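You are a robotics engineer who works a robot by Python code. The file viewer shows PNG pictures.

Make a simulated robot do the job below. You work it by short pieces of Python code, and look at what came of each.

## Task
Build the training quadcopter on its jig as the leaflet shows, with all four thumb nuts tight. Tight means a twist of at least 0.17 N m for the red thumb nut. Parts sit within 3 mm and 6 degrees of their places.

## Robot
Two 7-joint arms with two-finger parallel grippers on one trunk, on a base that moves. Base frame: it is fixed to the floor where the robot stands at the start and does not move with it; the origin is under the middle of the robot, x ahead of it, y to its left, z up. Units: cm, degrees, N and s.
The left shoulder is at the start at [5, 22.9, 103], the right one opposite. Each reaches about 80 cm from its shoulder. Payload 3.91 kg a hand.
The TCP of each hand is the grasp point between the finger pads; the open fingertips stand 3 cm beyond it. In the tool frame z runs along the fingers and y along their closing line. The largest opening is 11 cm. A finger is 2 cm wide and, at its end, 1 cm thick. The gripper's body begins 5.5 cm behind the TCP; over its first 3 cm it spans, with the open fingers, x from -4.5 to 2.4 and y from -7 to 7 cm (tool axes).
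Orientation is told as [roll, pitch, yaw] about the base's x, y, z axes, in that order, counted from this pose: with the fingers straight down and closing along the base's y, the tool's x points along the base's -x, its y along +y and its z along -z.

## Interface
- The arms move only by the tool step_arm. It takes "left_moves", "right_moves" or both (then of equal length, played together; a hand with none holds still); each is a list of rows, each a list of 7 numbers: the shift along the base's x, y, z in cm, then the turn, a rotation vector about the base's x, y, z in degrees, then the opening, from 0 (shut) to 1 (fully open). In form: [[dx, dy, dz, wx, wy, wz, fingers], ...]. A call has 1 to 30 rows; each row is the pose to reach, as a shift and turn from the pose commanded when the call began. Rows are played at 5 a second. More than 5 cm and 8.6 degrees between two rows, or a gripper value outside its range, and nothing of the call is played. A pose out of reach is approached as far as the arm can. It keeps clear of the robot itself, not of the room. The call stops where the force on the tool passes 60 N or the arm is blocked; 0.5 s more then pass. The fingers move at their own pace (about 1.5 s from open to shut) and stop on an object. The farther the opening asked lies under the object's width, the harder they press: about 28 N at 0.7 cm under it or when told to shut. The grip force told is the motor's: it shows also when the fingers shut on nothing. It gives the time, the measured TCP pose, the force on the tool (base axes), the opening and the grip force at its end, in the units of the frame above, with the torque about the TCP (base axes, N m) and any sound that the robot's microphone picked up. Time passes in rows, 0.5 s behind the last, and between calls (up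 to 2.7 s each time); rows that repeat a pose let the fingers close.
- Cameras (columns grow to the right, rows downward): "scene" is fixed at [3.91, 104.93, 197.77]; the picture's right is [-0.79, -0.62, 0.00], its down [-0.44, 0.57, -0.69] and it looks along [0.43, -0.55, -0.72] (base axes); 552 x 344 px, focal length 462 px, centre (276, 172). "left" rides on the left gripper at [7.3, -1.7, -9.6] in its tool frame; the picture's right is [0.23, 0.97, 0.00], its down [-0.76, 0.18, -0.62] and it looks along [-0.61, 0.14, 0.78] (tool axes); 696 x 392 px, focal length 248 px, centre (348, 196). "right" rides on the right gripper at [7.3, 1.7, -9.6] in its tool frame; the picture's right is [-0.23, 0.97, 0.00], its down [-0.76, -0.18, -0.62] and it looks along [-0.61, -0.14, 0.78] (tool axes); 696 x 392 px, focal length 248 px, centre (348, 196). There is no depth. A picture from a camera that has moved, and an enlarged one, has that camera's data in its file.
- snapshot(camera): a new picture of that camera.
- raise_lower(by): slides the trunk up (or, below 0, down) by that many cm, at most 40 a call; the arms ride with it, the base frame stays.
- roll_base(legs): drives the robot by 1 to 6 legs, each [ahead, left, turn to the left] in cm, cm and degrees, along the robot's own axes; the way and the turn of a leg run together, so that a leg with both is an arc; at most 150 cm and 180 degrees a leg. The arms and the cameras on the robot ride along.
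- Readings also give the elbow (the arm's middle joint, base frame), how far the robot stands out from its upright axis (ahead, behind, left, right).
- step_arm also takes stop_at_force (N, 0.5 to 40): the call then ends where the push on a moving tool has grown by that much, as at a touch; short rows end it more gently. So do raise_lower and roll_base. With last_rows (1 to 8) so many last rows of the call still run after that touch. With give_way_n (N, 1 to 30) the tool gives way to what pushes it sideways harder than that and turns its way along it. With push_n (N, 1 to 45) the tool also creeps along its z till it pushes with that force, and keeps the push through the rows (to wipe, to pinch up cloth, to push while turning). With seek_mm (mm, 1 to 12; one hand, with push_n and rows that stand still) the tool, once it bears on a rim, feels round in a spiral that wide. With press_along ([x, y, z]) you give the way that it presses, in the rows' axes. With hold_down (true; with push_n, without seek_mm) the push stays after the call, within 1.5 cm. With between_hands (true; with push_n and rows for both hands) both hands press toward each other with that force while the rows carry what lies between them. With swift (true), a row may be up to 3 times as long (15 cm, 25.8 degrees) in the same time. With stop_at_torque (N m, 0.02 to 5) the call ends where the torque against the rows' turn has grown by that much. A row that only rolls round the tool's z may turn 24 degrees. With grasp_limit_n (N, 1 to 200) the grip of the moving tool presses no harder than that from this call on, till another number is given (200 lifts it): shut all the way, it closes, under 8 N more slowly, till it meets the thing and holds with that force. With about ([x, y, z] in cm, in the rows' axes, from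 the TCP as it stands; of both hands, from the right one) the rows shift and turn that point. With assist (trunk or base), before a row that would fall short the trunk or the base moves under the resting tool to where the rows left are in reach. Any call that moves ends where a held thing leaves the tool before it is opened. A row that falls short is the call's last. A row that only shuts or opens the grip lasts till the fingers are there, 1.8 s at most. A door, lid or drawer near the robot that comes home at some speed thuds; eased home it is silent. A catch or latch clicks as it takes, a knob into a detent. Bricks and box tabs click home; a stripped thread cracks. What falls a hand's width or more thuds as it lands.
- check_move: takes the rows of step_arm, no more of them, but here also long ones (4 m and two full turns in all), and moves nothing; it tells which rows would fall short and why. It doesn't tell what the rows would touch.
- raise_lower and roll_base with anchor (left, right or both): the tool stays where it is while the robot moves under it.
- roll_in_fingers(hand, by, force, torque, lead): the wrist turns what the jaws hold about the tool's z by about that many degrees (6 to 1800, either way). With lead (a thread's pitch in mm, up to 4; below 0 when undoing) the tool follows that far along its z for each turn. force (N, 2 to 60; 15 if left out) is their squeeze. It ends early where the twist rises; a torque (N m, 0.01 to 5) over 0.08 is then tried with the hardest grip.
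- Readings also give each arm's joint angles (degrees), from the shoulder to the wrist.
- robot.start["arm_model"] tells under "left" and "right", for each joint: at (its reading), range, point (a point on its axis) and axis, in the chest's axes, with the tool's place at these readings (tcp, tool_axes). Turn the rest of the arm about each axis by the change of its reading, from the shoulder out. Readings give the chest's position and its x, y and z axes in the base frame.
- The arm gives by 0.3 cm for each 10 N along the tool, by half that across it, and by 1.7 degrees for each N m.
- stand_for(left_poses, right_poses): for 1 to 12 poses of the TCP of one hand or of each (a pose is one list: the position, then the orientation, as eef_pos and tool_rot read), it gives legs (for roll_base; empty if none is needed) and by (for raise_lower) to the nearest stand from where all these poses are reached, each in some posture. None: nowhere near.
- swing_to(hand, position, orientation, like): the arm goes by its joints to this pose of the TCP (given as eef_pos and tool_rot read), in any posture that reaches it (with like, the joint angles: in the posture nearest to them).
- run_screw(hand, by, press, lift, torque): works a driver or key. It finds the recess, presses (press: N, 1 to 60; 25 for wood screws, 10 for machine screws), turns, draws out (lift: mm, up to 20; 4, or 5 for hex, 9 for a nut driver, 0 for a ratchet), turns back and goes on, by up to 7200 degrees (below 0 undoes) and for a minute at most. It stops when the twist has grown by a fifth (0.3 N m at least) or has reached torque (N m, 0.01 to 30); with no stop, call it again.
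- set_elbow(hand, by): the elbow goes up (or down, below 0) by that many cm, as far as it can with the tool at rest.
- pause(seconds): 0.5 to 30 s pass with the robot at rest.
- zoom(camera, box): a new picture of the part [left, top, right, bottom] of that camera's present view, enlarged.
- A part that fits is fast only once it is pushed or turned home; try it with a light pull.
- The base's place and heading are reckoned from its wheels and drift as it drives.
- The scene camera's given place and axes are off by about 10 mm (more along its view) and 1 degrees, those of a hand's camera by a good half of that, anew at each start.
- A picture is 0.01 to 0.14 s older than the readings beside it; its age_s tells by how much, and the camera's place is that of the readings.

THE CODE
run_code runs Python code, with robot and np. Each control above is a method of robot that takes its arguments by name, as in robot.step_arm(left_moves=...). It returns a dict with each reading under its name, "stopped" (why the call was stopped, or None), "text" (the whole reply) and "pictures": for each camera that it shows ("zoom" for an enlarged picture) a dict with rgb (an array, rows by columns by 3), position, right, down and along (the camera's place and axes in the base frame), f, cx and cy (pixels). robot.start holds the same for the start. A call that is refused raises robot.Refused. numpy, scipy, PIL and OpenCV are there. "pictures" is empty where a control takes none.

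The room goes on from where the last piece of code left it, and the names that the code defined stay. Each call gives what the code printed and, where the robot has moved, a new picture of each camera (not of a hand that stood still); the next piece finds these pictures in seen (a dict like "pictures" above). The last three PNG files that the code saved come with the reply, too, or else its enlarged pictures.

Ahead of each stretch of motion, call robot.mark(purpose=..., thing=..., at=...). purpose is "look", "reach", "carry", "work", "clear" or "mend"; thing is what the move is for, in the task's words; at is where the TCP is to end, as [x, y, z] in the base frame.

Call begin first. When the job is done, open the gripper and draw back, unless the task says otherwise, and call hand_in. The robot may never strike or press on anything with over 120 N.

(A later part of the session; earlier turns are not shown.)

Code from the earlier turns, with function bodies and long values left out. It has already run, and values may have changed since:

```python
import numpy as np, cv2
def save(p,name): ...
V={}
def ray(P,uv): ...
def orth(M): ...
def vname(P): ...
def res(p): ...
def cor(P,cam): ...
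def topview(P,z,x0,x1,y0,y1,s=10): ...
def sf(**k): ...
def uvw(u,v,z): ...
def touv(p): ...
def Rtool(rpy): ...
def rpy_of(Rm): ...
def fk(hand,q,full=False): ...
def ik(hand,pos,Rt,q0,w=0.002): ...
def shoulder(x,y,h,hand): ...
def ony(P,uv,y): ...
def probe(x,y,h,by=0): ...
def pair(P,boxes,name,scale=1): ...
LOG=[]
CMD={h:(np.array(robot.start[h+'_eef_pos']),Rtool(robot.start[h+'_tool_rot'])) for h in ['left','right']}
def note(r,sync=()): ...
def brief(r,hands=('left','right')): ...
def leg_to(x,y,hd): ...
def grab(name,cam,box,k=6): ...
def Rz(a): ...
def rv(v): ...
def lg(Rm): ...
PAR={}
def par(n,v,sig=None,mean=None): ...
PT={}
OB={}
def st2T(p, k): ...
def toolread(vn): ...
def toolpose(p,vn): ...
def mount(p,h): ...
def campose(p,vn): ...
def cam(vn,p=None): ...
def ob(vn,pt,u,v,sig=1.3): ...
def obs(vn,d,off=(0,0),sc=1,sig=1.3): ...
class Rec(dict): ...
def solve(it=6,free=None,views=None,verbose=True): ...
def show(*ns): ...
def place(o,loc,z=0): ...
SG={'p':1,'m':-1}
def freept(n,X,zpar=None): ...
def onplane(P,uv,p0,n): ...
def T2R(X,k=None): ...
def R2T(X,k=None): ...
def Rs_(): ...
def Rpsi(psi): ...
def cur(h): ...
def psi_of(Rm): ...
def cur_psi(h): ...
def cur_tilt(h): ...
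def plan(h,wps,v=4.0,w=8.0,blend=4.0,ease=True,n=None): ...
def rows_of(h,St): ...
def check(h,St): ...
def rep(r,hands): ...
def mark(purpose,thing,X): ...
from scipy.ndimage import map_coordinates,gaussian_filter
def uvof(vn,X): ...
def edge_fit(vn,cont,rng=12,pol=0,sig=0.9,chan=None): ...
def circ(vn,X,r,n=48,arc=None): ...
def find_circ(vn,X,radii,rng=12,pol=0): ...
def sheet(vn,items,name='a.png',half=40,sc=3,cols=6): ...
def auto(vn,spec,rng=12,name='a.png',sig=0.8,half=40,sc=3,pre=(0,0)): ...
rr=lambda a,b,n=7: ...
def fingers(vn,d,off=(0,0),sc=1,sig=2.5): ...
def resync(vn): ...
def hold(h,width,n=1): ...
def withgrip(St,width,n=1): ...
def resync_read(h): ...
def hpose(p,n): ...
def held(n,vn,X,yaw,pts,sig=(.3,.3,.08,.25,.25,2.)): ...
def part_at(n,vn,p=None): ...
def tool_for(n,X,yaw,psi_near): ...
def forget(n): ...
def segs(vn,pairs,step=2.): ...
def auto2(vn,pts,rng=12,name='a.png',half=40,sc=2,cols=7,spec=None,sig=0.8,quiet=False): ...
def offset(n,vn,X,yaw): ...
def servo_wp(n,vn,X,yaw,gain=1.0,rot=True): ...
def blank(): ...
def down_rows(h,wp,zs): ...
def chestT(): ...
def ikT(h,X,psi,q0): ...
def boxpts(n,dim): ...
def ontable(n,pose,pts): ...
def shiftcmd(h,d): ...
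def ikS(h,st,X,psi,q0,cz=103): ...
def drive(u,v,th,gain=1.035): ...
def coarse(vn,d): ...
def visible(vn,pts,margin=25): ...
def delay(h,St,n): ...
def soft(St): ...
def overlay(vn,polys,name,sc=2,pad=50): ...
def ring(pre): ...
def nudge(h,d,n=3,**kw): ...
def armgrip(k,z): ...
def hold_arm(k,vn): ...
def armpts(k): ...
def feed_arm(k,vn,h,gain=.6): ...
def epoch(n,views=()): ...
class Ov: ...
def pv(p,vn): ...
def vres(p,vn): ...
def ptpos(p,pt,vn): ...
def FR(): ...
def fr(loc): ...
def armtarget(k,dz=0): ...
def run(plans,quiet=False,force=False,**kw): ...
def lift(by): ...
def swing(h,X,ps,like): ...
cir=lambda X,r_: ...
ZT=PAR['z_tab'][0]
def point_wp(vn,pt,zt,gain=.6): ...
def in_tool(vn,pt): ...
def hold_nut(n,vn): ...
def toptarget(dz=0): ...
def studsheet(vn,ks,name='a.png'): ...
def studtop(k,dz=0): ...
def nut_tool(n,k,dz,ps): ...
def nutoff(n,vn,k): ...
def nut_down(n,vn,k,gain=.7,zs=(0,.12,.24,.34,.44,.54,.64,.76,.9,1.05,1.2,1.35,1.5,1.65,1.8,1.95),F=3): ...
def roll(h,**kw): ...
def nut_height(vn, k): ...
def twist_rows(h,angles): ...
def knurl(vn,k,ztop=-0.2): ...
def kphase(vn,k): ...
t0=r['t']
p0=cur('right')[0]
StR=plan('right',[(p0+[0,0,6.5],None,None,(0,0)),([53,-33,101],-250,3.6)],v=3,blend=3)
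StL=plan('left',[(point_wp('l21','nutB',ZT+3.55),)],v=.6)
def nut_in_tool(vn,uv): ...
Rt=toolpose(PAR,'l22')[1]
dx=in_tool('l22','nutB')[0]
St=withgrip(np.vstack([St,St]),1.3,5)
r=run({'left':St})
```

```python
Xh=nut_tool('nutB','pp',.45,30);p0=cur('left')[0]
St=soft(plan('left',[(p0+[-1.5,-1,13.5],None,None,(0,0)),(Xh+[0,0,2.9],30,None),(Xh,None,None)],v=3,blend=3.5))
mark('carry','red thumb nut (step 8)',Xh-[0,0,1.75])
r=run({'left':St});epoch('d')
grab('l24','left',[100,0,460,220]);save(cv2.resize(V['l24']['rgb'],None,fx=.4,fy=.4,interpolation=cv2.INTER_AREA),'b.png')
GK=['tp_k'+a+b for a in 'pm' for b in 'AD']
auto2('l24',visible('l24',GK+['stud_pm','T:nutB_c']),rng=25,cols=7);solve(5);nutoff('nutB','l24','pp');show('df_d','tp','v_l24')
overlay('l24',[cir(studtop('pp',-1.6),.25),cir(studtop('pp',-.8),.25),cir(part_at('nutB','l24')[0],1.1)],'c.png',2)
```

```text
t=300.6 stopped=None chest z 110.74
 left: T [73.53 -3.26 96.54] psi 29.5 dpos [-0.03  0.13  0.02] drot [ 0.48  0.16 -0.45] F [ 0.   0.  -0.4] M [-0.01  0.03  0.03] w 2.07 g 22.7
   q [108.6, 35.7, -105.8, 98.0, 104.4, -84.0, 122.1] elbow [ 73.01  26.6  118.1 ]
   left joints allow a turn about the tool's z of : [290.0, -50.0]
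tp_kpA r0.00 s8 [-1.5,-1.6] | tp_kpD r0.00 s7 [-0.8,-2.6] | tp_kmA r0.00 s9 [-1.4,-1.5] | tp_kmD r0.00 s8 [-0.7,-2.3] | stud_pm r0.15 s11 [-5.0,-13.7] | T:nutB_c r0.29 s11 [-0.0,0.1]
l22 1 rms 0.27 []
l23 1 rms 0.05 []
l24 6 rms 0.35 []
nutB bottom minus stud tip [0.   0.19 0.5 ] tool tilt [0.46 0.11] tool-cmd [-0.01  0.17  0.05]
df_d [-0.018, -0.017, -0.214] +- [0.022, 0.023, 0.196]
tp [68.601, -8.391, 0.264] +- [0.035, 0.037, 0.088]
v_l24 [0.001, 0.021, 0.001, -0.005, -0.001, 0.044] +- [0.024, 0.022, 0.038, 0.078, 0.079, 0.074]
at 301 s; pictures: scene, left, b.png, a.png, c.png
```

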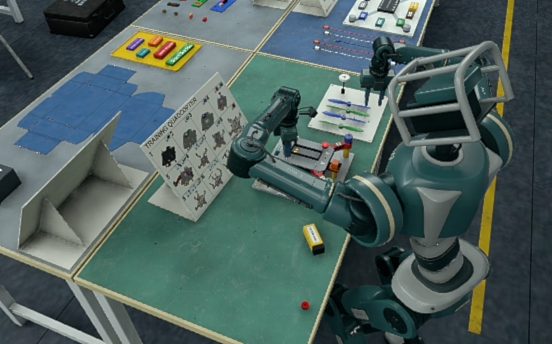

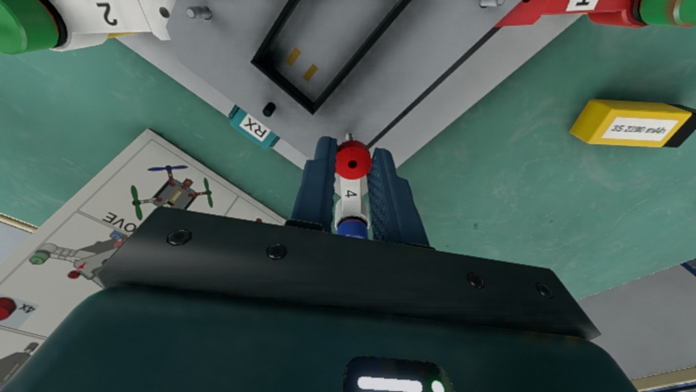

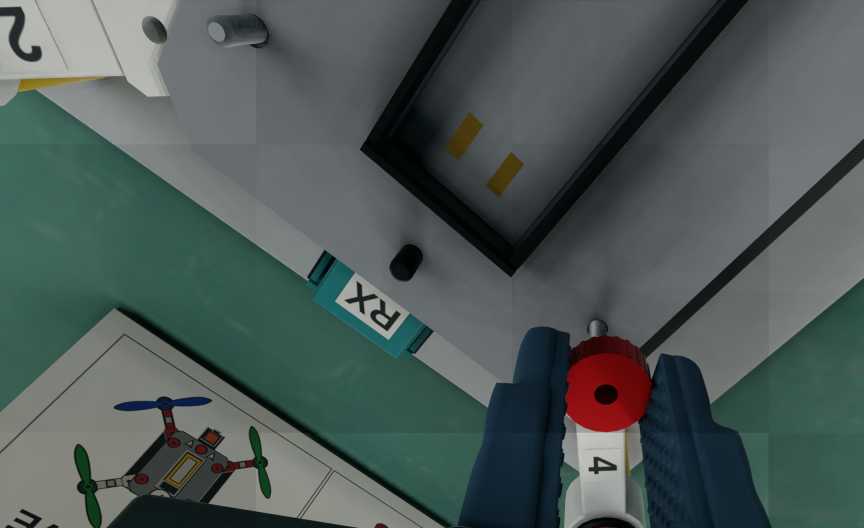

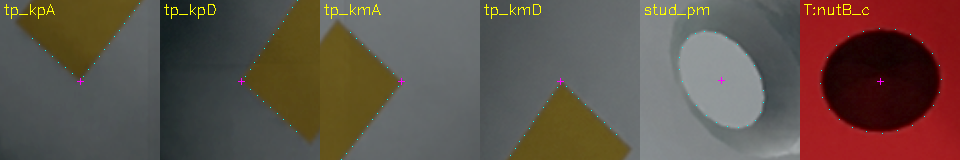

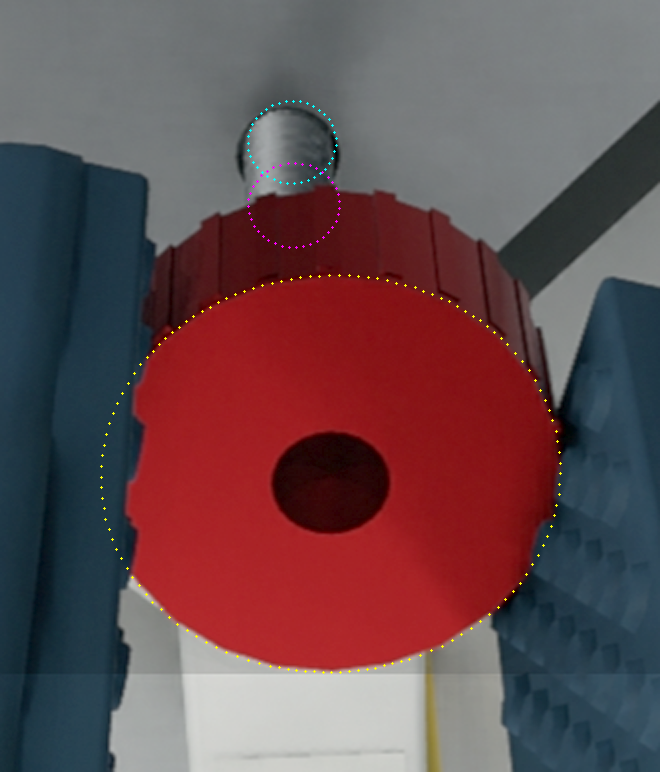

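```python
for a in 'pm':
    for b in 'pm': PT[f'sb_{a}{b}']=lambda p,su=SG[a],sv=SG[b]:place(p['frame'],(su*p['stud'][0],sv*p['stud'][0],2.9),p['fz'][0])
ob('l24','sb_pp',*(uvof('l24',ptpos(PAR,'sb_pp','l24'))+[-2,4]),1.2);solve(4);nutoff('nutB','l24','pp')
def fixrot(h,vn,g=.8):
    t,Rt=toolpose(PAR,vn);e=lg(Rt@cur(h)[1].T)*g;CMD[h]=(CMD[h][0],Rs_().T@rv(e)@cur(h)[1])
def nut_down(n,vn,k,gain=.75,zs=(0,.12,.24,.34,.44,.54,.7,.9,1.1,1.3,1.45,1.56,1.66,1.76,1.86),F=3):
    h=V[vn]['cam'];t,Rt=toolpose(PAR,vn);a,B=hpose(PAR,n);d=t+Rpsi(psi_of(Rt))@a-studtop(k,1.4);fixrot(h,vn);pc,_=cur(h)
    return run({h:down_rows(h,(pc-[gain*d[0],gain*d[1],d[2]-.3],None,None,(0,0)),zs)},stop_at_force=F)
r=nut_down('nutB','l24','pp')
grab('l25','left',[260,20,420,210])
auto2('l25',visible('l25',GK+['T:nutB_c']),rng=25,name=None);solve(4,verbose=0)
auto2('l25',['stud_pp'],rng=12,name='a.png',half=130,sc=2);solve(4);nutoff('nutB','l25','pp')
```

```text
l22 1 rms 0.26 []
l23 1 rms 0.05 []
l24 7 rms 0.35 []
nutB bottom minus stud tip [-0.04  0.18  0.49] tool tilt [0.45 0.12] tool-cmd [-0.02  0.17  0.04]
t=303.7 stopped=stopped in row 13 (left hand): the force on the tool changed by as much as was asked; the commanded pose now lies on the row's line, as far along as the tool got chest z 110.73
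 left: T [73.48 -3.32 94.87] psi 29.7 dpos [0. 0. 0.] drot [0. 0. 0.] F [-0.62  0.71  0.1 ] M [ 0.03  0.02 -0.01] w 2.07 g 22.7
   q [106.7, 35.8, -106.4, 98.5, 102.5, -82.0, 122.7] elbow [ 73.07  26.47 117.71]
   left joints allow a turn about the tool's z of : [290.0, -50.0]
   stopped in row 13 (left hand) : the force on the tool changed by as much as was asked; the commanded pose now lies on the row's line, as far along as the tool got
tp_kpA r0.00 s9 [3.0,4.1] | tp_kpD r0.00 s7 [4.2,4.5] | tp_kmA r0.00 s10 [2.7,4.7] | tp_kmD r0.00 s8 [4.0,5.1] | T:nutB_c r0.29 s12 [-0.2,-0.2]
stud_pp r0.15 s21 [0.9,-0.6]
l23 1 rms 0.05 []
l24 7 rms 0.38 []
l25 6 rms 0.26 []
nutB bottom minus stud tip [-0.02 -0.02 -1.24] tool tilt [ 0.07 -0.08] tool-cmd [ 0.07 -0.07 -0.04]
at 304 s; pictures: scene, left, a.png
```

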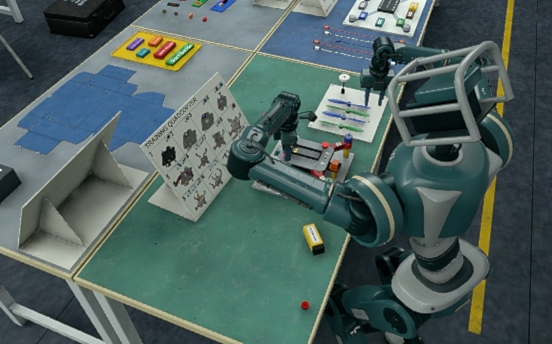

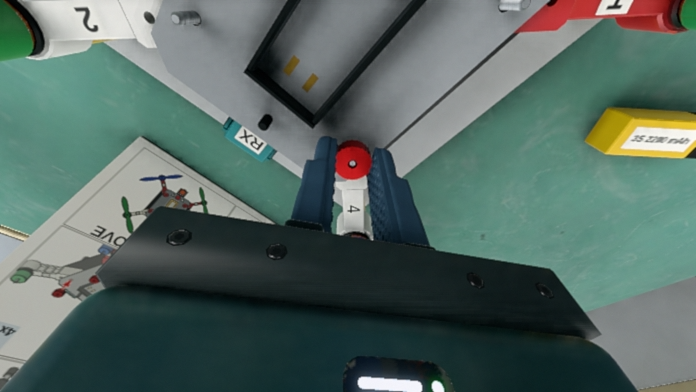

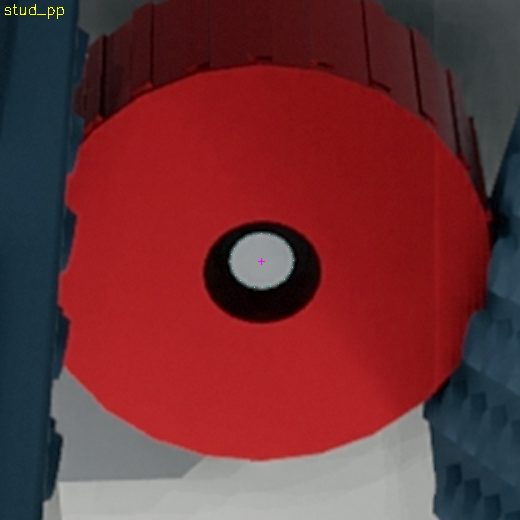

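```python
mark('work','red thumb nut (step 8)',cur('left')[0]-[0,0,.35])
r=roll('left',by=1700,force=15,torque=0.27,lead=0.8)
grab('l26','left',[290,100,420,220])
auto2('l26',['stud_pp'],rng=25,name=None);solve(3,verbose=0);nut_height('l26','pp');print(kphase('l26','pp'))
```

```text
t=370.1 stopped=None chest z 110.49
 left: T [73.72 -3.38 94.48] psi 119.2 dpos [0. 0. 0.] drot [0. 0. 0.] F [-0.21 -0.35  0.7 ] M [-0.01 -0.02 -0.02] w 3.41 g 0.1
   q [74.6, 33.3, -63.7, 98.0, 79.3, -109.1, -147.7] elbow [ 73.21  24.98 104.25]
   left_mean force : [-0.05, 0.14, 0.0]
   right_mean force : [0.04, -0.05, -0.08]
   fingers rolled : 1350.0
   strokes : 8
stud_pp r0.15 s13 [-15.7,-0.3]
nut top minus stud tip -0.183 (home -0.2), sideways px -0.3
(0.96, np.float64(119.2))
at 370 s; pictures: scene, left, b.png
```

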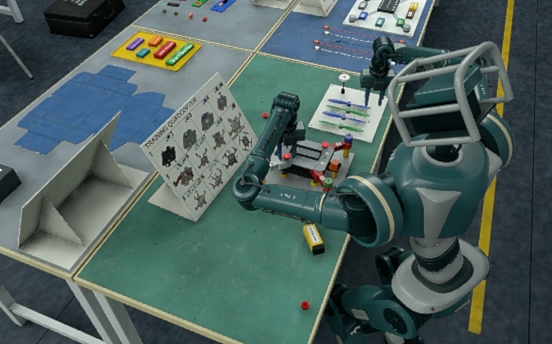

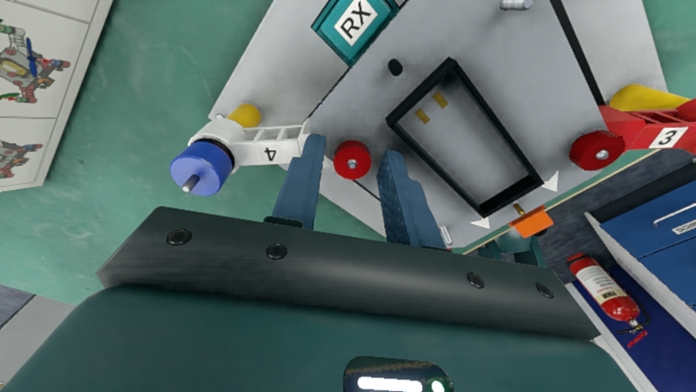

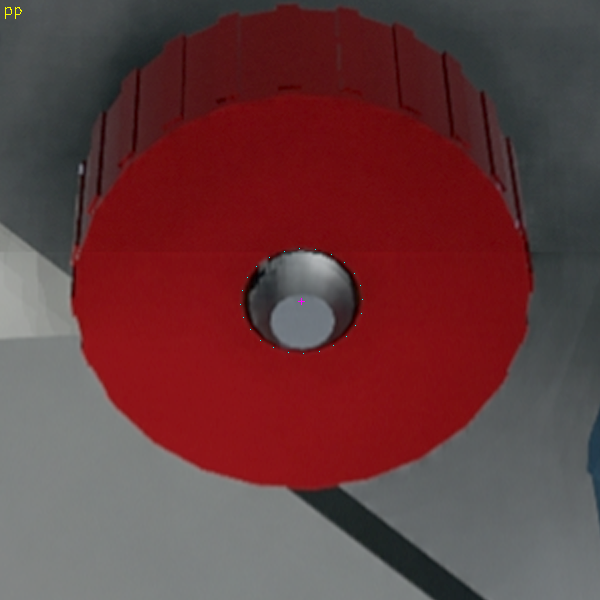

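```python
r=roll('left',by=300,force=15,torque=0.27,lead=0.8)
grab('l27','left',[290,100,420,220])
auto2('l27',['stud_pp'],rng=25,name=None);solve(3,verbose=0);nut_height('l27','pp');print(kphase('l27','pp'),toolpose(PAR,'l27')[0]-studtop('pp'))
```

```text
t=401.2 stopped=it turns too hard, or the strokes slip, at about 0.22 N m chest z 110.49
 left: T [73.74 -3.38 94.5 ] psi -96.6 dpos [0. 0. 0.] drot [0. 0. 0.] F [-0.85 -0.37  0.2 ] M [-0.02 -0.    0.  ] w 3.36 g 0.0
   q [68.4, 30.6, -55.0, 98.3, 73.9, -114.7, -5.0] elbow [ 72.62  24.05 101.41]
   left_mean force : [0.04, -0.02, -0.17]
   right_mean force : [0.04, -0.15, -0.05]
   fingers rolled : 204.0
   strokes : 4
stud_pp r0.15 s17 [7.7,1.3]
nut top minus stud tip -0.199 (home -0.2), sideways px 0.2
(0.45, np.float64(-96.6)) [ 0.04 -0.06  1.99]
at 401 s; pictures: scene, left, b.png
```

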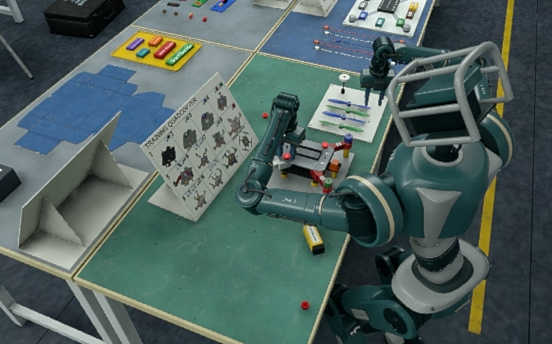

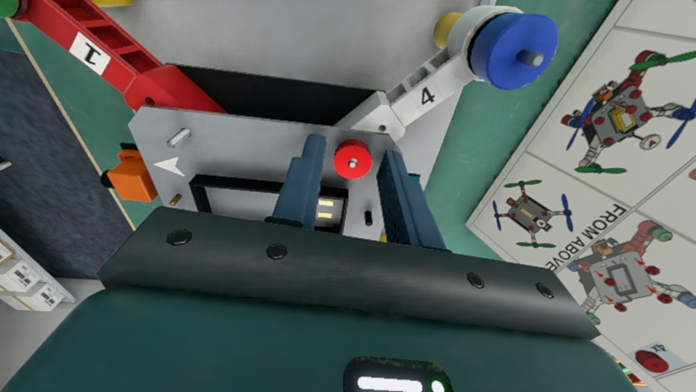

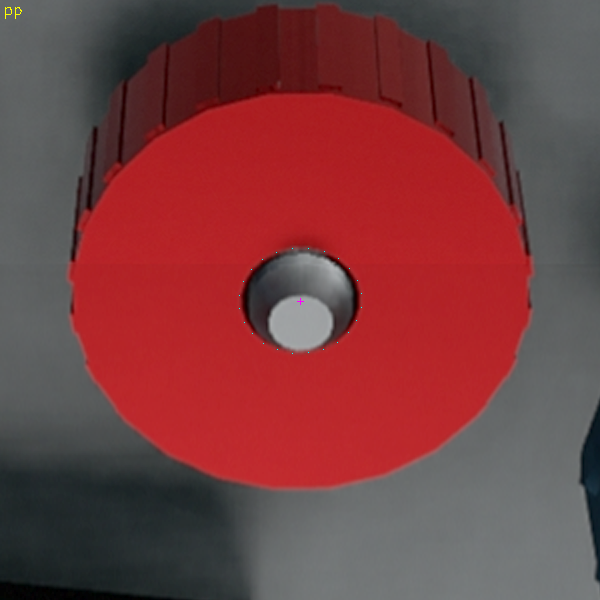

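```python
def finish(h,k,tag):
    St=np.vstack([hold(h,0,4)]);r=run({h:St},quiet=True)
    r=run({h:twist_rows(h,np.arange(1,9)*2.5)},stop_at_torque=0.3)
    grab(tag,h,[310,140,390,210] if h=='right' else [310,115,395,190]);print('knurl',kphase(tag,k),'twist',r[h+'_moment'][2]);return r
r=finish('left','pp','l28');blank()
```

```text
t=405.5 stopped=None chest z 110.54
 left: T [73.57 -3.42 94.62] psi -116.6 dpos [-0.16 -0.04  0.12] drot [-0.17  0.21 -0.  ] F [ 1.37 -0.63  0.2 ] M [-0.02 -0.02  0.15] w 2.09 g 27.6
   q [79.4, 35.4, -70.4, 98.4, 83.6, -104.0, -22.7] elbow [ 73.89  25.77 106.31]
   left joints allow a turn about the tool's z of : [150.0, -190.0]
knurl (8.81, np.float64(-116.6)) twist 0.15
at 405 s; pictures: scene, left, z.png
```

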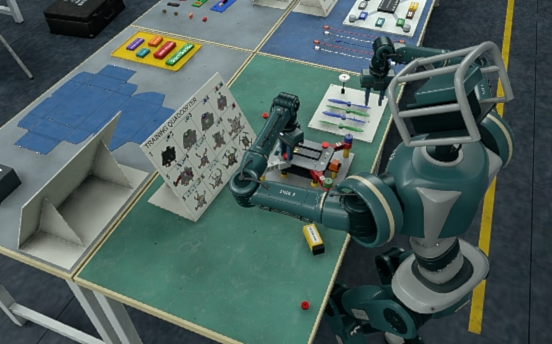

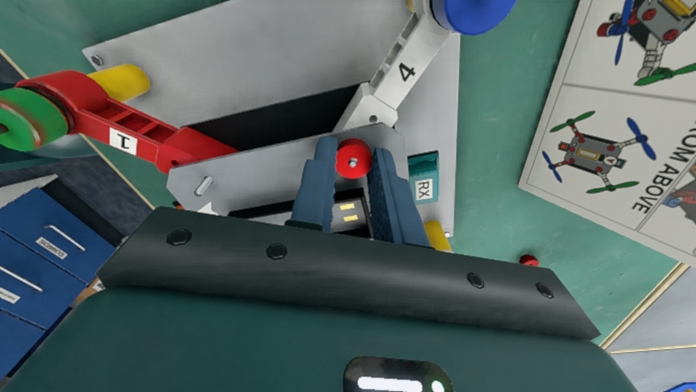

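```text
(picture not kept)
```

```python
def moms(h,n=3):
    return [note(robot.pause(seconds=.5))[h+'_moment'][2] for i in range(n)]
r=run({'left':twist_rows('left',[-.4,-.4])},quiet=True);print(r['left_moment'],moms('left',2),r['left_joint angles'][6])
grab('l29','left',[310,115,395,190]);print(kphase('l29','pp'))
t0=LOG[-1]['t'];r=run({'left':twist_rows('left',np.arange(1,9)*1.5)},stop_at_torque=0.2);print(r['t']-t0)
grab('l30','left',[310,115,395,190]);print(kphase('l30','pp'));blank()
```

```text
[-0.02, 0.0, -0.11] [-0.13, -0.06] -22.6
(9.09, np.float64(-116.3))
t=408.1 stopped=stopped in row 3 (left hand): the torque grew by the amount asked; the commanded pose is now the measured one chest z 110.3
 left: T [73.59 -3.38 94.62] psi -118.9 dpos [0. 0. 0.] drot [0. 0. 0.] F [-0.8   0.46  0.3 ] M [ 0.02 -0.03 -0.14] w 2.09 g 27.5
   q [81.1, 35.8, -72.4, 98.2, 84.9, -102.8, -25.2] elbow [ 73.78  26.08 106.89]
   left joints allow a turn about the tool's z of : [140.0, -200.0]
   stopped in row 3 (left hand) : the torque grew by the amount asked; the commanded pose is now the measured one
1.1000000000000227
(8.88, np.float64(-119.1))
at 408 s; pictures: scene, z.png
```

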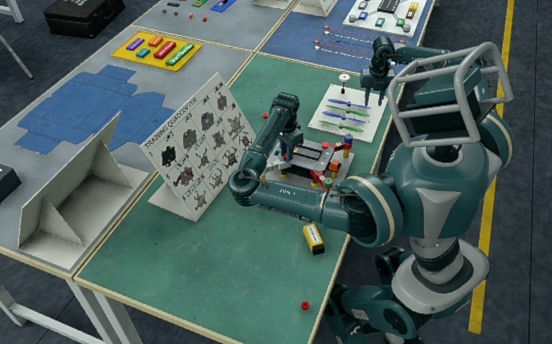

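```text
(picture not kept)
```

```python
m=moms('left',5);print(m);m0=np.mean(m[-3:])
thr=round(0.2-m0,3);t0=LOG[-1]['t'];print('threshold',thr)
r=run({'left':twist_rows('left',np.arange(1,9)*1.25)},stop_at_torque=float(thr));print(r['t']-t0)
grab('l31','left',[310,115,395,190]);print(kphase('l31','pp'));blank()
```

```text
[-0.05, -0.06, -0.07, -0.05, -0.04]
threshold 0.253
t=413.7 stopped=None chest z 110.3
 left: T [73.63 -3.3  94.58] psi -128.7 dpos [ 0.04  0.08 -0.04] drot [-0.35  0.12  0.2 ] F [-1.2  -0.15  0.2 ] M [-0.01  0.03  0.14] w 2.04 g 28.7
   q [81.0, 36.0, -72.3, 98.3, 85.0, -102.6, -34.9] elbow [ 73.87  26.21 106.65]
   left joints allow a turn about the tool's z of : [130.0, -210.0]
3.0
(7.98, np.float64(-128.7))
at 414 s; pictures: scene, left, z.png
```

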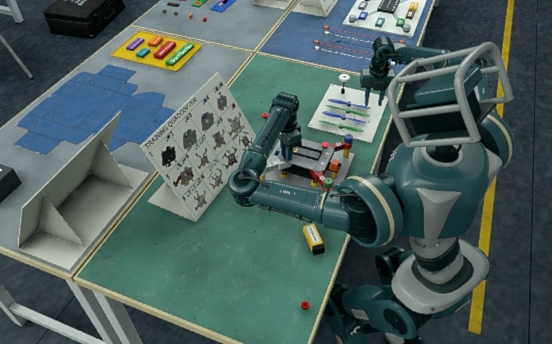

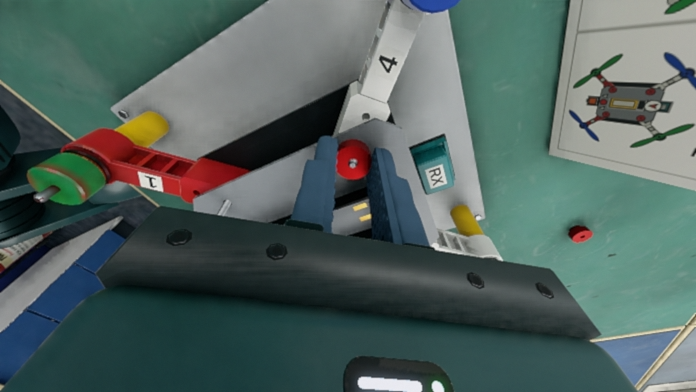

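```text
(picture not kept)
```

```python
for i,tag in enumerate(['l32','l33']):
    r=run({'left':twist_rows('left',[2,4,6])},quiet=True)
    grab(tag,'left',[310,115,395,190]);print(r['left_moment'],r['left_width'],kphase(tag,'pp'),r.get('heard'))
    if r['left_moment'][2]>=0.2: break
blank()
```

```text
[-0.01, 0.0, 0.18] 2.1 (8.01, np.float64(-134.4)) None
[0.02, 0.02, 0.19] 2.06 (7.38, np.float64(-140.3)) None
at 415 s; pictures: scene, left, z.png
```

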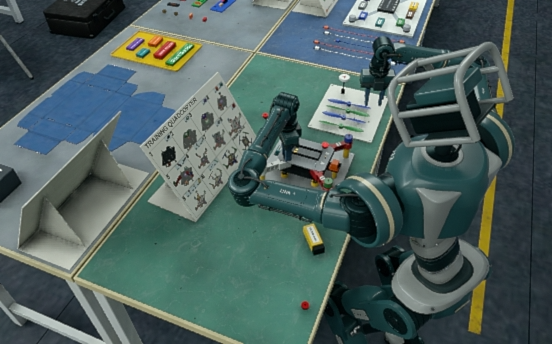

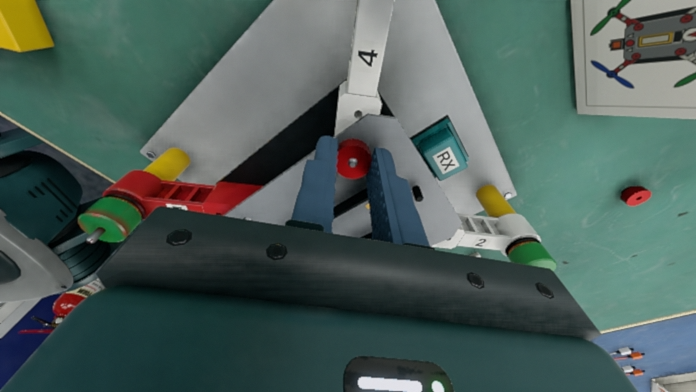

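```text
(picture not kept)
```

```python
p0=cur('left')[0];mark('clear','red thumb nut (step 8)',[74,20,101])
r=run({'left':hold('left',3.3,1)},quiet=True)
r=run({'left':plan('left',[(p0+[0,0,6.5],None,None,(0,0)),([74,20,101],-30,3.6)],v=3,blend=3)})
mark('reach','red thumb nut (step 8)',np.r_[PAR['P_nutC'],ZT+3.55])
r=drive(31.5,-14,0,1.025);epoch('e')
```

```text
t=420.6 stopped=None chest z 110.14
 left: T [ 74.14  20.2  100.88] psi -30.1 dpos [ 0.14  0.2  -0.12] drot [-0.14 -0.04 -0.15] F [-0.84  0.68 -0.3 ] M [ 0.02 -0.03  0.  ] w 3.62 g 0.0
   q [99.8, 80.1, -80.7, 121.6, 101.7, -104.9, 46.3] elbow [ 65.5   47.75 111.68]
   left joints allow a turn about the tool's z of : [210.0, -120.0]
leg [12.180925488047782, -21.672776174143742, 32.36587604577217]
t=423.3 stopped=None chest z 110.1
 left: T [ 66.09  20.15 100.87] psi 2.2 dpos [-0.15 -0.15 -0.13] drot [-0.1 -0.1 -0.3] F [ 0.84 -0.35  0.5 ] M [ 0.01  0.03 -0.01] w 3.62 g 0.0
   q [99.8, 80.0, -80.7, 121.7, 101.7, -104.9, 46.4] elbow [ 43.72  38.94 111.56]
 right: T [ 76.89 -35.97 101.07] psi 142.4 dpos [-0.08 -0.26  0.07] drot [ 0.18 -0.26 -0.1 ] F [ 0.66 -0.61 -0.4 ] M [-0.    0.02 -0.02] w 3.57 g 0.1
   q [97.6, 46.8, -82.0, 100.4, -82.5, 102.0, 91.8] elbow [ 58.04 -58.44 113.47]
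chest [ 31.23 -13.92 110.1 ] -0.7143543672821201
at 423 s; pictures: scene, right, left
```

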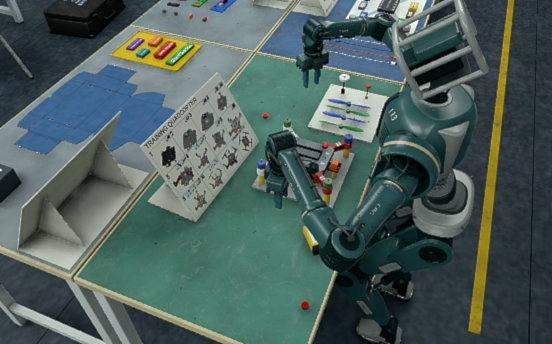

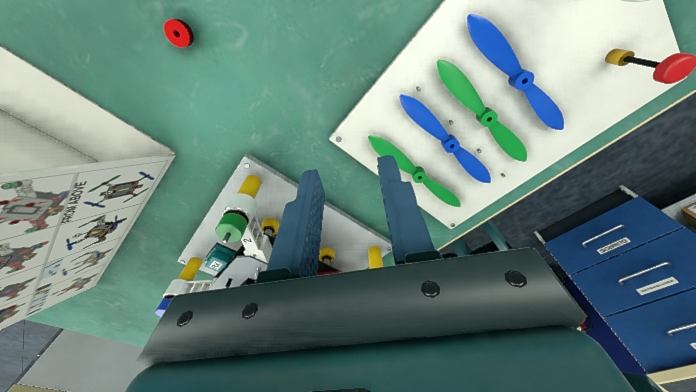

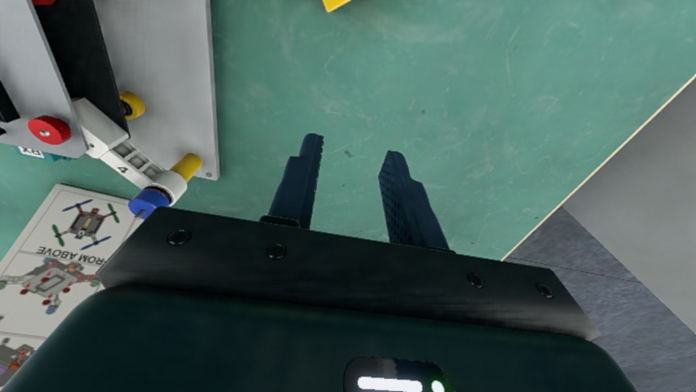

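```python
grab('r40','right',[150,0,696,240]);grab('l34','left',[20,100,230,200])
coarse('r40',dict(nutC=(176,33),prop4=(524,81),prop1=(420,176),tb_pp=(338,139)));coarse('l34',dict(stud_pp=(44,132),jb_pp=(209,175)))
solve(5,free=['st5'],views=['r40','l34']);OB['r40']={};OB['l34']={}
auto2('r40',['nutC','prop1','prop2','prop3','prop4'],rng=12,name='a.png');auto2('l34',['stud_pp'],rng=12,name='b.png')
solve(5);show('st5');print(chestT()[0],lg(chestT()[1]))
ZT=PAR['z_tab'][0];nC=np.r_[PAR['P_nutC'],ZT+3.55];nA=np.r_[PAR['P_nutA'],ZT+3.55]
StR=soft(plan('right',[(nC+[-1,0,8],-200,None,(0,0)),(nC+[0,0,1.5],None,None)],v=3,blend=4))
StL=soft(plan('left',[(nA+[1,-1,8],20,None,(0,0)),(nA+[0,0,1.5],None,None)],v=3,blend=4))
a,b=check('right',StR),check('left',StL);print(a,b)
if 'every' in a and 'every' in b:
    mark('reach','red thumb nut (step 8)',nC)
    r=run({'left':StL,'right':StR})
    grab('r41','right',[290,100,410,210]);grab('l35','left',[295,100,410,205])
    auto2('r41',['nutC'],rng=30,name=None);auto2('l35',['nutA'],rng=35,name='c.png',half=130,sc=1);solve(4,verbose=0)
    print(in_tool('r41','nutC'),in_tool('l35','nutA'))
```

```text
r40 4 rms 0.51 []
l34 2 rms 0.68 []
nutC r0.29 s15 [6.9,1.0] | prop1 r0.28 s14 [3.2,2.0] | prop2 r0.28 s13 [3.3,2.3] | prop3 r0.28 s14 [3.8,2.9] | prop4 r0.28 s12 [4.1,3.2]
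stud_pp r0.15 s13 [-1.1,4.9]
l27 1 rms 0.13 []
r40 5 rms 0.12 []
l34 1 rms 0.08 []
st5 [-1.396, -0.511, -0.022] +- [0.064, 0.089, 0.105]
[ 31.27 -14.03 110.1 ] [ 0.   -0.01 -0.8 ]
every row is in reach every row is in reach
t=426.6 stopped=None chest z 110.1
 left: T [50.82 39.75 87.  ] psi 19.8 dpos [-0.29 -0.26 -0.08] drot [-0.21 -0.29 -0.22] F [ 0.36 -0.21  0.2 ] M [ 0.03  0.   -0.02] w 3.62 g 0.1
   q [94.0, 124.2, -99.9, 118.7, 85.0, -85.1, 15.4] elbow [ 21.42  35.64 108.58]
 right: T [ 93.19 -30.69  87.23] psi 159.7 dpos [-0.05 -0.1   0.15] drot [ 0.08 -0.35 -0.32] F [-0.08 -0.29 -1.  ] M [-0.01  0.    0.  ] w 3.57 g 0.0
   q [85.4, 15.5, -88.1, 46.3, -93.9, 87.2, 50.3] elbow [ 66.05 -43.77 107.59]
   left joints allow a turn about the tool's z of : [180.0, -160.0]
   right joints allow a turn about the tool's z of : [120.0, -220.0]
nutC r0.29 s8 [1.3,-7.1]
nutA r0.29 s13 [-6.2,0.6]
[ 0.07 -0.14  3.74] [-0.35  0.09  3.53]
at 427 s; pictures: scene, right, left, a.png, b.png, c.png
```

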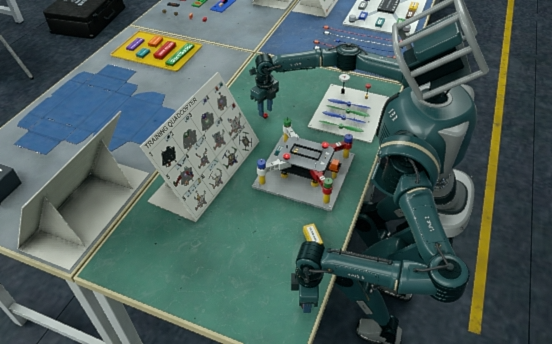

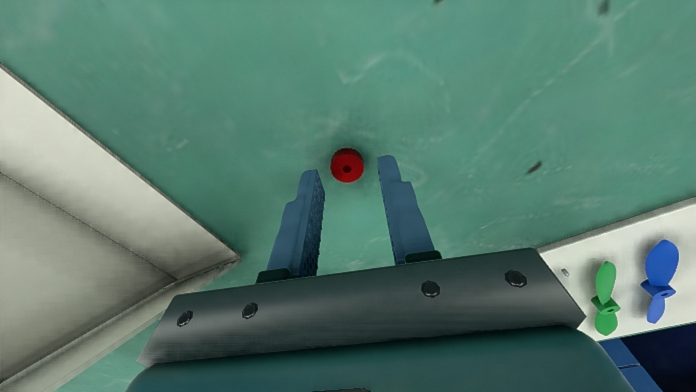

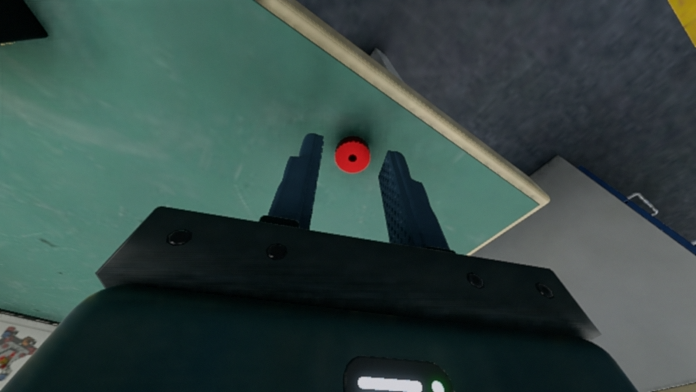

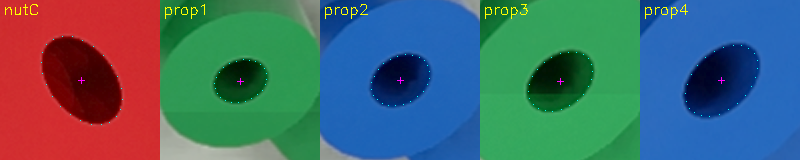

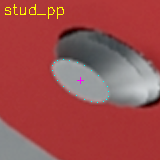

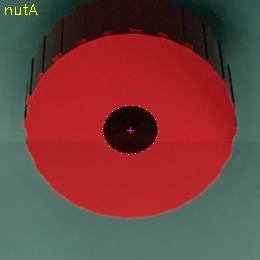

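```python
import inspect
wr=point_wp('r41','nutC',ZT+3.55);wl=point_wp('l35','nutA',ZT+3.55)
print(wr,wl,cur('right')[0],cur('left')[0])
Sr=plan('right',[(wr,)],v=.6);Sl=plan('left',[(wl,)],v=.6)
print(check('right',Sr),check('left',Sl))
mark('reach','thumb nuts',wr)
run({'right':Sr,'left':Sl})
grab('r42','right',[290,125,410,235]);grab('l36','left',[295,110,410,215])
auto2('r42',['nutC'],rng=25,name='a.png',half=200,sc=1);auto2('l36',['nutA'],rng=25,name='b.png',half=200,sc=1)
solve(3,verbose=0);print(in_tool('r42','nutC'),in_tool('l36','nutA'))
```

```text
[ 93.28 -30.48  85.53] [51.25 40.16 85.66] [ 93.21 -30.55  87.08] [51.07 40.04 87.08]
every row is in reach every row is in reach
t=428.0 stopped=None chest z 110.1
 right: T [ 93.14 -30.77  85.65] psi 159.7 dpos [-0.14 -0.29  0.12] drot [ 0.08 -0.35 -0.32] F [ 0.12 -0.66 -0.1 ] M [ 0.01 -0.   -0.03] w 3.57 g 0.0
   q [84.0, 15.2, -88.4, 45.3, -94.3, 85.6, 49.7] elbow [ 66.06 -43.94 106.8 ]
 left: T [51.07 39.93 85.55] psi 19.7 dpos [-0.17 -0.23 -0.11] drot [-0.12 -0.26 -0.32] F [-0.59 -0.24 -0.7 ] M [ 0.02 -0.02 -0.05] w 3.62 g 0.1
   q [93.4, 123.3, -102.4, 117.8, 84.0, -82.2, 15.5] elbow [ 21.78  35.84 108.77]
   left joints allow a turn about the tool's z of : [180.0, -160.0]
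   right joints allow a turn about the tool's z of : [120.0, -220.0]
nutC r0.29 s7 [4.8,6.4]
nutA r0.29 s13 [-3.5,7.6]
[-0.02 -0.23  2.17] [-0.07  0.06  2.11]
at 428 s; pictures: scene, right, left, a.png, b.png
```

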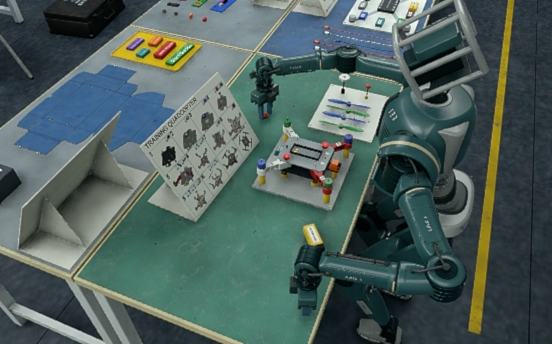

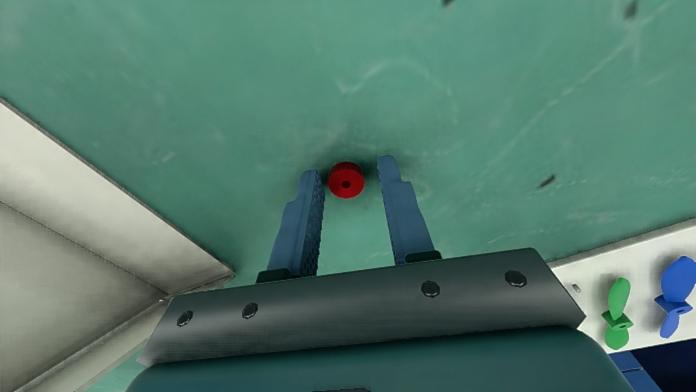

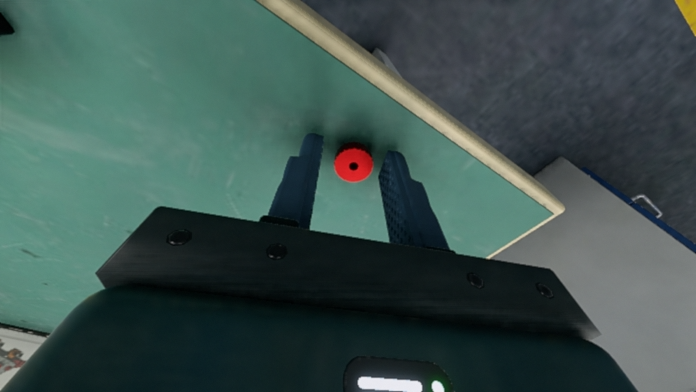

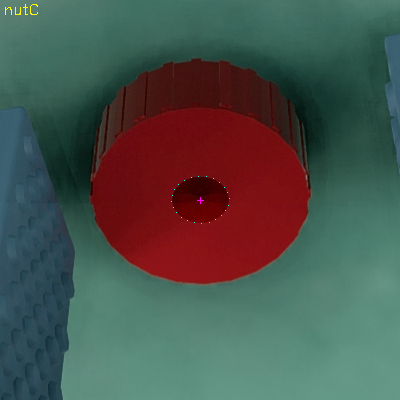

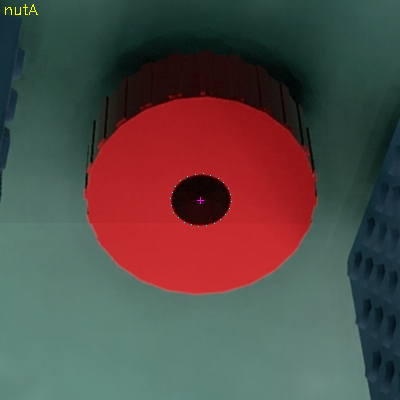

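```python
pl={}
for h,vn,n in(('right','r42','nutC'),('left','l36','nutA')):
    d=in_tool(vn,n);t,Rt=toolpose(PAR,vn);pc,_=cur(h);dd=Rt@np.array([d[0]*.7,d[1]*.5,0]);dd[2]=0
    St=plan(h,[(pc+dd,None,1.3)],n=1);pl[h]=np.vstack([St]*2)
run(pl)
grab('r43','right',[290,125,410,235]);grab('l37','left',[295,110,410,215])
hold_nut('nutC','r43');import shutil;shutil.copy('a.png','b.png');hold_nut('nutA','l37')
```

```text
t=428.5 stopped=None chest z 110.11
 right: T [ 93.21 -30.67  85.71] psi 159.7 dpos [-0.11 -0.31  0.18] drot [ 0.08 -0.35 -0.32] F [-0.38  0.84  0.  ] M [ 0.01 -0.01  0.03] w 2.13 g 24.2
   q [84.0, 15.2, -88.4, 45.4, -94.3, 85.6, 49.9] elbow [ 66.09 -43.94 106.8 ]
 left: T [51.18 39.96 85.58] psi 19.7 dpos [-0.07 -0.23 -0.08] drot [-0.12 -0.26 -0.32] F [ 0.08 -0.44 -0.7 ] M [-0.    0.02 -0.02] w 2.11 g 20.9
   q [93.4, 123.2, -102.4, 117.6, 84.0, -82.3, 15.5] elbow [ 21.69  35.92 108.54]
   left joints allow a turn about the tool's z of : [180.0, -160.0]
   right joints allow a turn about the tool's z of : [120.0, -220.0]
T:nutC_c r0.29 s6 [13.7,1.5]
[0.   0.01 2.2 ]
T:nutA_c r0.29 s13 [-20.1,13.6]
[-0.13 -0.02  2.17]
at 429 s; pictures: scene, right, left, b.png, a.png
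```

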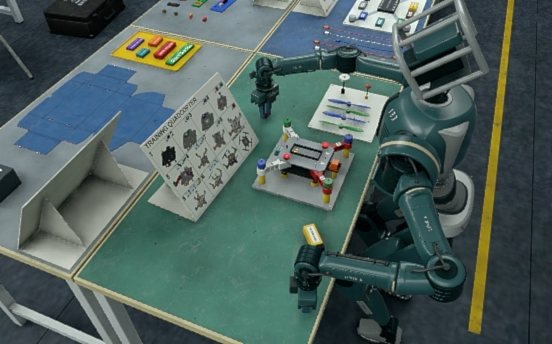

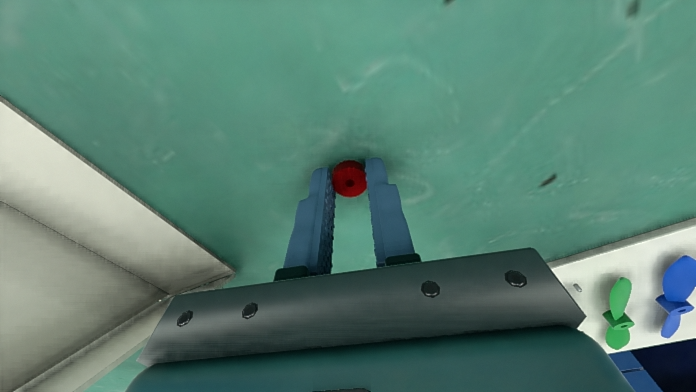

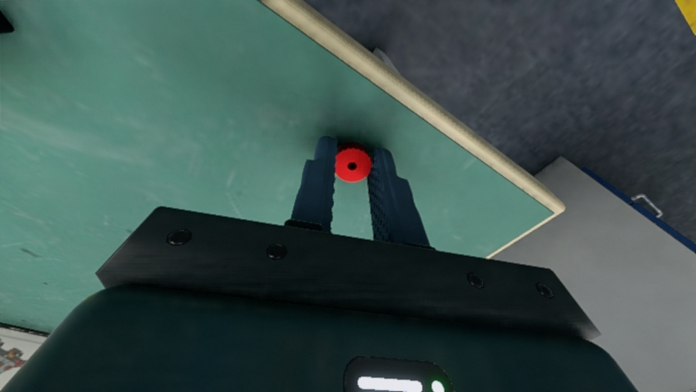

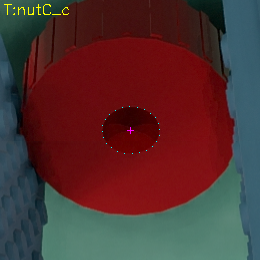

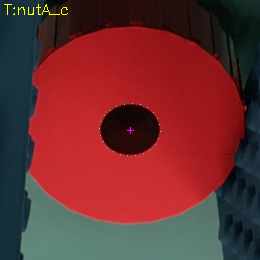

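```python
for n in ['nutD','nutB','nutC','nutA']: print(n,hpose(PAR,n)[0])
print(chestT()[0])
qr=LOG[-1]['right_joint angles'];ql=LOG[-1]['left_joint angles']
for ps in (-220,-200,-180,-160,-140,-120):
    print('R',ps,ikT('right',nut_tool('nutC','pm',.45,ps),ps,qr))
for ps in (-60,-40,-20,0,20,40):
    print('L',ps,ikT('left',nut_tool('nutA','mp',.45,ps),ps,ql))
for vn in ['r36','r37','r38','r39','l22','l24','l26','l30','l33']:
    t,Rt=toolpose(PAR,vn);print(vn,t,psi_of(Rt),list(OB.get(vn,{})),V[vn]['box'])
```

```text
nutD [ 0.02 -0.    2.12]
nutB [ 0.01 -0.03  2.16]
nutC [0.   0.01 2.2 ]
nutA [-0.13 -0.02  2.17]
[ 31.25 -14.22 110.11]
R -220 (array([ 94.57,  12.68, -85.62,  93.03, -85.23,  95.12, 119.98]), np.float64(0.0), array([ 66.46, -42.44, 112.71]))
R -200 (array([ 94.1 ,  12.65, -85.06,  93.03, -85.67,  95.6 , 100.02]), np.float64(0.0), array([ 66.48, -42.42, 112.48]))
R -180 (array([ 93.7 ,  12.61, -84.59,  93.04, -86.04,  96.  ,  80.06]), np.float64(0.0), array([ 66.5 , -42.4 , 112.28]))
R -160 (array([ 93.37,  12.59, -84.2 ,  93.05, -86.35,  96.33,  60.08]), np.float64(0.0), array([ 66.51, -42.39, 112.12]))
R -140 (array([ 93.08,  12.56, -83.86,  93.05, -86.61,  96.62,  40.1 ]), np.float64(0.0), array([ 66.52, -42.38, 111.98]))
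R -120 (array([ 92.83,  12.54, -83.57,  93.05, -86.84,  96.88,  20.11]), np.float64(0.0), array([ 66.53, -42.37, 111.85]))
L -60 (array([103.14,  39.97, -91.9 , 128.82, 101.96, -88.82,  29.3 ]), np.float64(0.0), array([ 61.18,  26.68, 115.74]))
L -40 (array([104.  ,  39.9 , -92.77, 128.87, 102.27, -88.15,  49.25]), np.float64(0.0), array([ 61.12,  26.65, 116.08]))
L -20 (array([104.9 ,  39.79, -93.69, 128.89, 102.6 , -87.44,  69.19]), np.float64(0.0), array([ 61.07,  26.6 , 116.44]))
L 0 (array([105.85,  39.65, -94.66, 128.88, 102.94, -86.69,  89.1 ]), np.float64(0.0), array([ 61.01,  26.54, 116.82]))
L 20 (array([106.84,  39.48, -95.69, 128.84, 103.31, -85.9 , 108.97]), np.float64(0.0), array([ 60.95,  26.47, 117.22]))
L 40 (array([107.9 ,  39.3 , -96.79, 128.77, 103.7 , -85.06, 128.79]), np.float64(0.0), array([ 60.87,  26.4 , 117.65]))
r36 [ 63.52 -13.41  94.26] 159.59551482213027 [] [310, 140, 390, 210]
r37 [ 63.6  -13.35  94.25] 145.13141057729652 [] [310, 140, 390, 210]
r38 [ 63.6  -13.35  94.25] 145.057938208738 [] [310, 140, 390, 210]
r39 [ 63.59 -13.45  94.23] 125.36795530457879 [] [310, 140, 390, 210]
l22 [81.61 21.24 85.53] 19.692769126050308 ['nutB'] [295, 110, 410, 215]
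l24 [73.55 -3.22 96.56] 29.655162231112385 ['tp_kpA', 'tp_kpD', 'tp_kmA', 'tp_kmD', 'stud_pm', 'T:nutB_c', 'sb_pp'] [100, 0, 460, 220]
l26 [73.57 -3.43 94.52] 119.21401499273641 ['stud_pp'] [290, 100, 420, 220]
l30 [73.62 -3.43 94.59] -119.07637378434866 [] [310, 115, 395, 190]
l33 [73.65 -3.42 94.6 ] -140.30367617471077 [] [310, 115, 395, 190]
at 429 s; pictures: none, as the robot has not moved
```

```python
ps=-120;X=nut_tool('nutC','pm',.5,ps);p,_=cur('right')
St=plan('right',[([p[0]-1,p[1]+.5,99.5],-185),([X[0],X[1],100.2],ps+0),(X,ps)],v=3.5,blend=4)
print(len(St));print(St[:,:4].round(1))
mark('carry','thumb nut',X)
run({'right':soft(St)})
epoch('f')
grab('r44','right',[200,0,560,240])
auto2('r44',['T:nutC_c'],rng=20,name=None)
save(V['r44']['rgb'][::2,::2],'a.png')
```

```text
15
[[  93.2  -30.3   86.7 -198.7]
 [  93.1  -30.2   89.  -196.2]
 [  92.8  -30.1   92.4 -192.6]
 [  92.6  -30.    95.7 -189. ]
 [  91.5  -29.1   98.7 -183. ]
 [  89.5  -27.4   99.6 -175.3]
 [  87.3  -25.5   99.7 -167.7]
 [  85.1  -23.5   99.8 -160. ]
 [  82.9  -21.6   99.9 -152.4]
 [  80.7  -19.6   99.9 -144.7]
 [  78.5  -17.7  100.  -137. ]
 [  76.3  -15.8  100.1 -129.4]
 [  74.1  -13.8   99.5 -121.7]
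 [  73.6  -13.4   97.6 -120. ]
 [  73.6  -13.4   96.6 -120. ]]
t=432.1 stopped=None chest z 110.11
 right: T [ 73.59 -13.77  96.55] psi -120.2 dpos [-0.01 -0.4  -0.06] drot [ 0.1   0.17 -0.18] F [-0.48  0.14 -0.9 ] M [-0.01 -0.02  0.  ] w 2.13 g 24.5
   q [92.5, 13.2, -82.9, 93.4, -86.8, 97.2, 20.0] elbow [ 66.37 -42.81 111.62]
   right joints allow a turn about the tool's z of : [150.0, -190.0]
T:nutC_c r0.29 s11 [-0.1,-0.0]
at 432 s; pictures: scene, right, a.png
```

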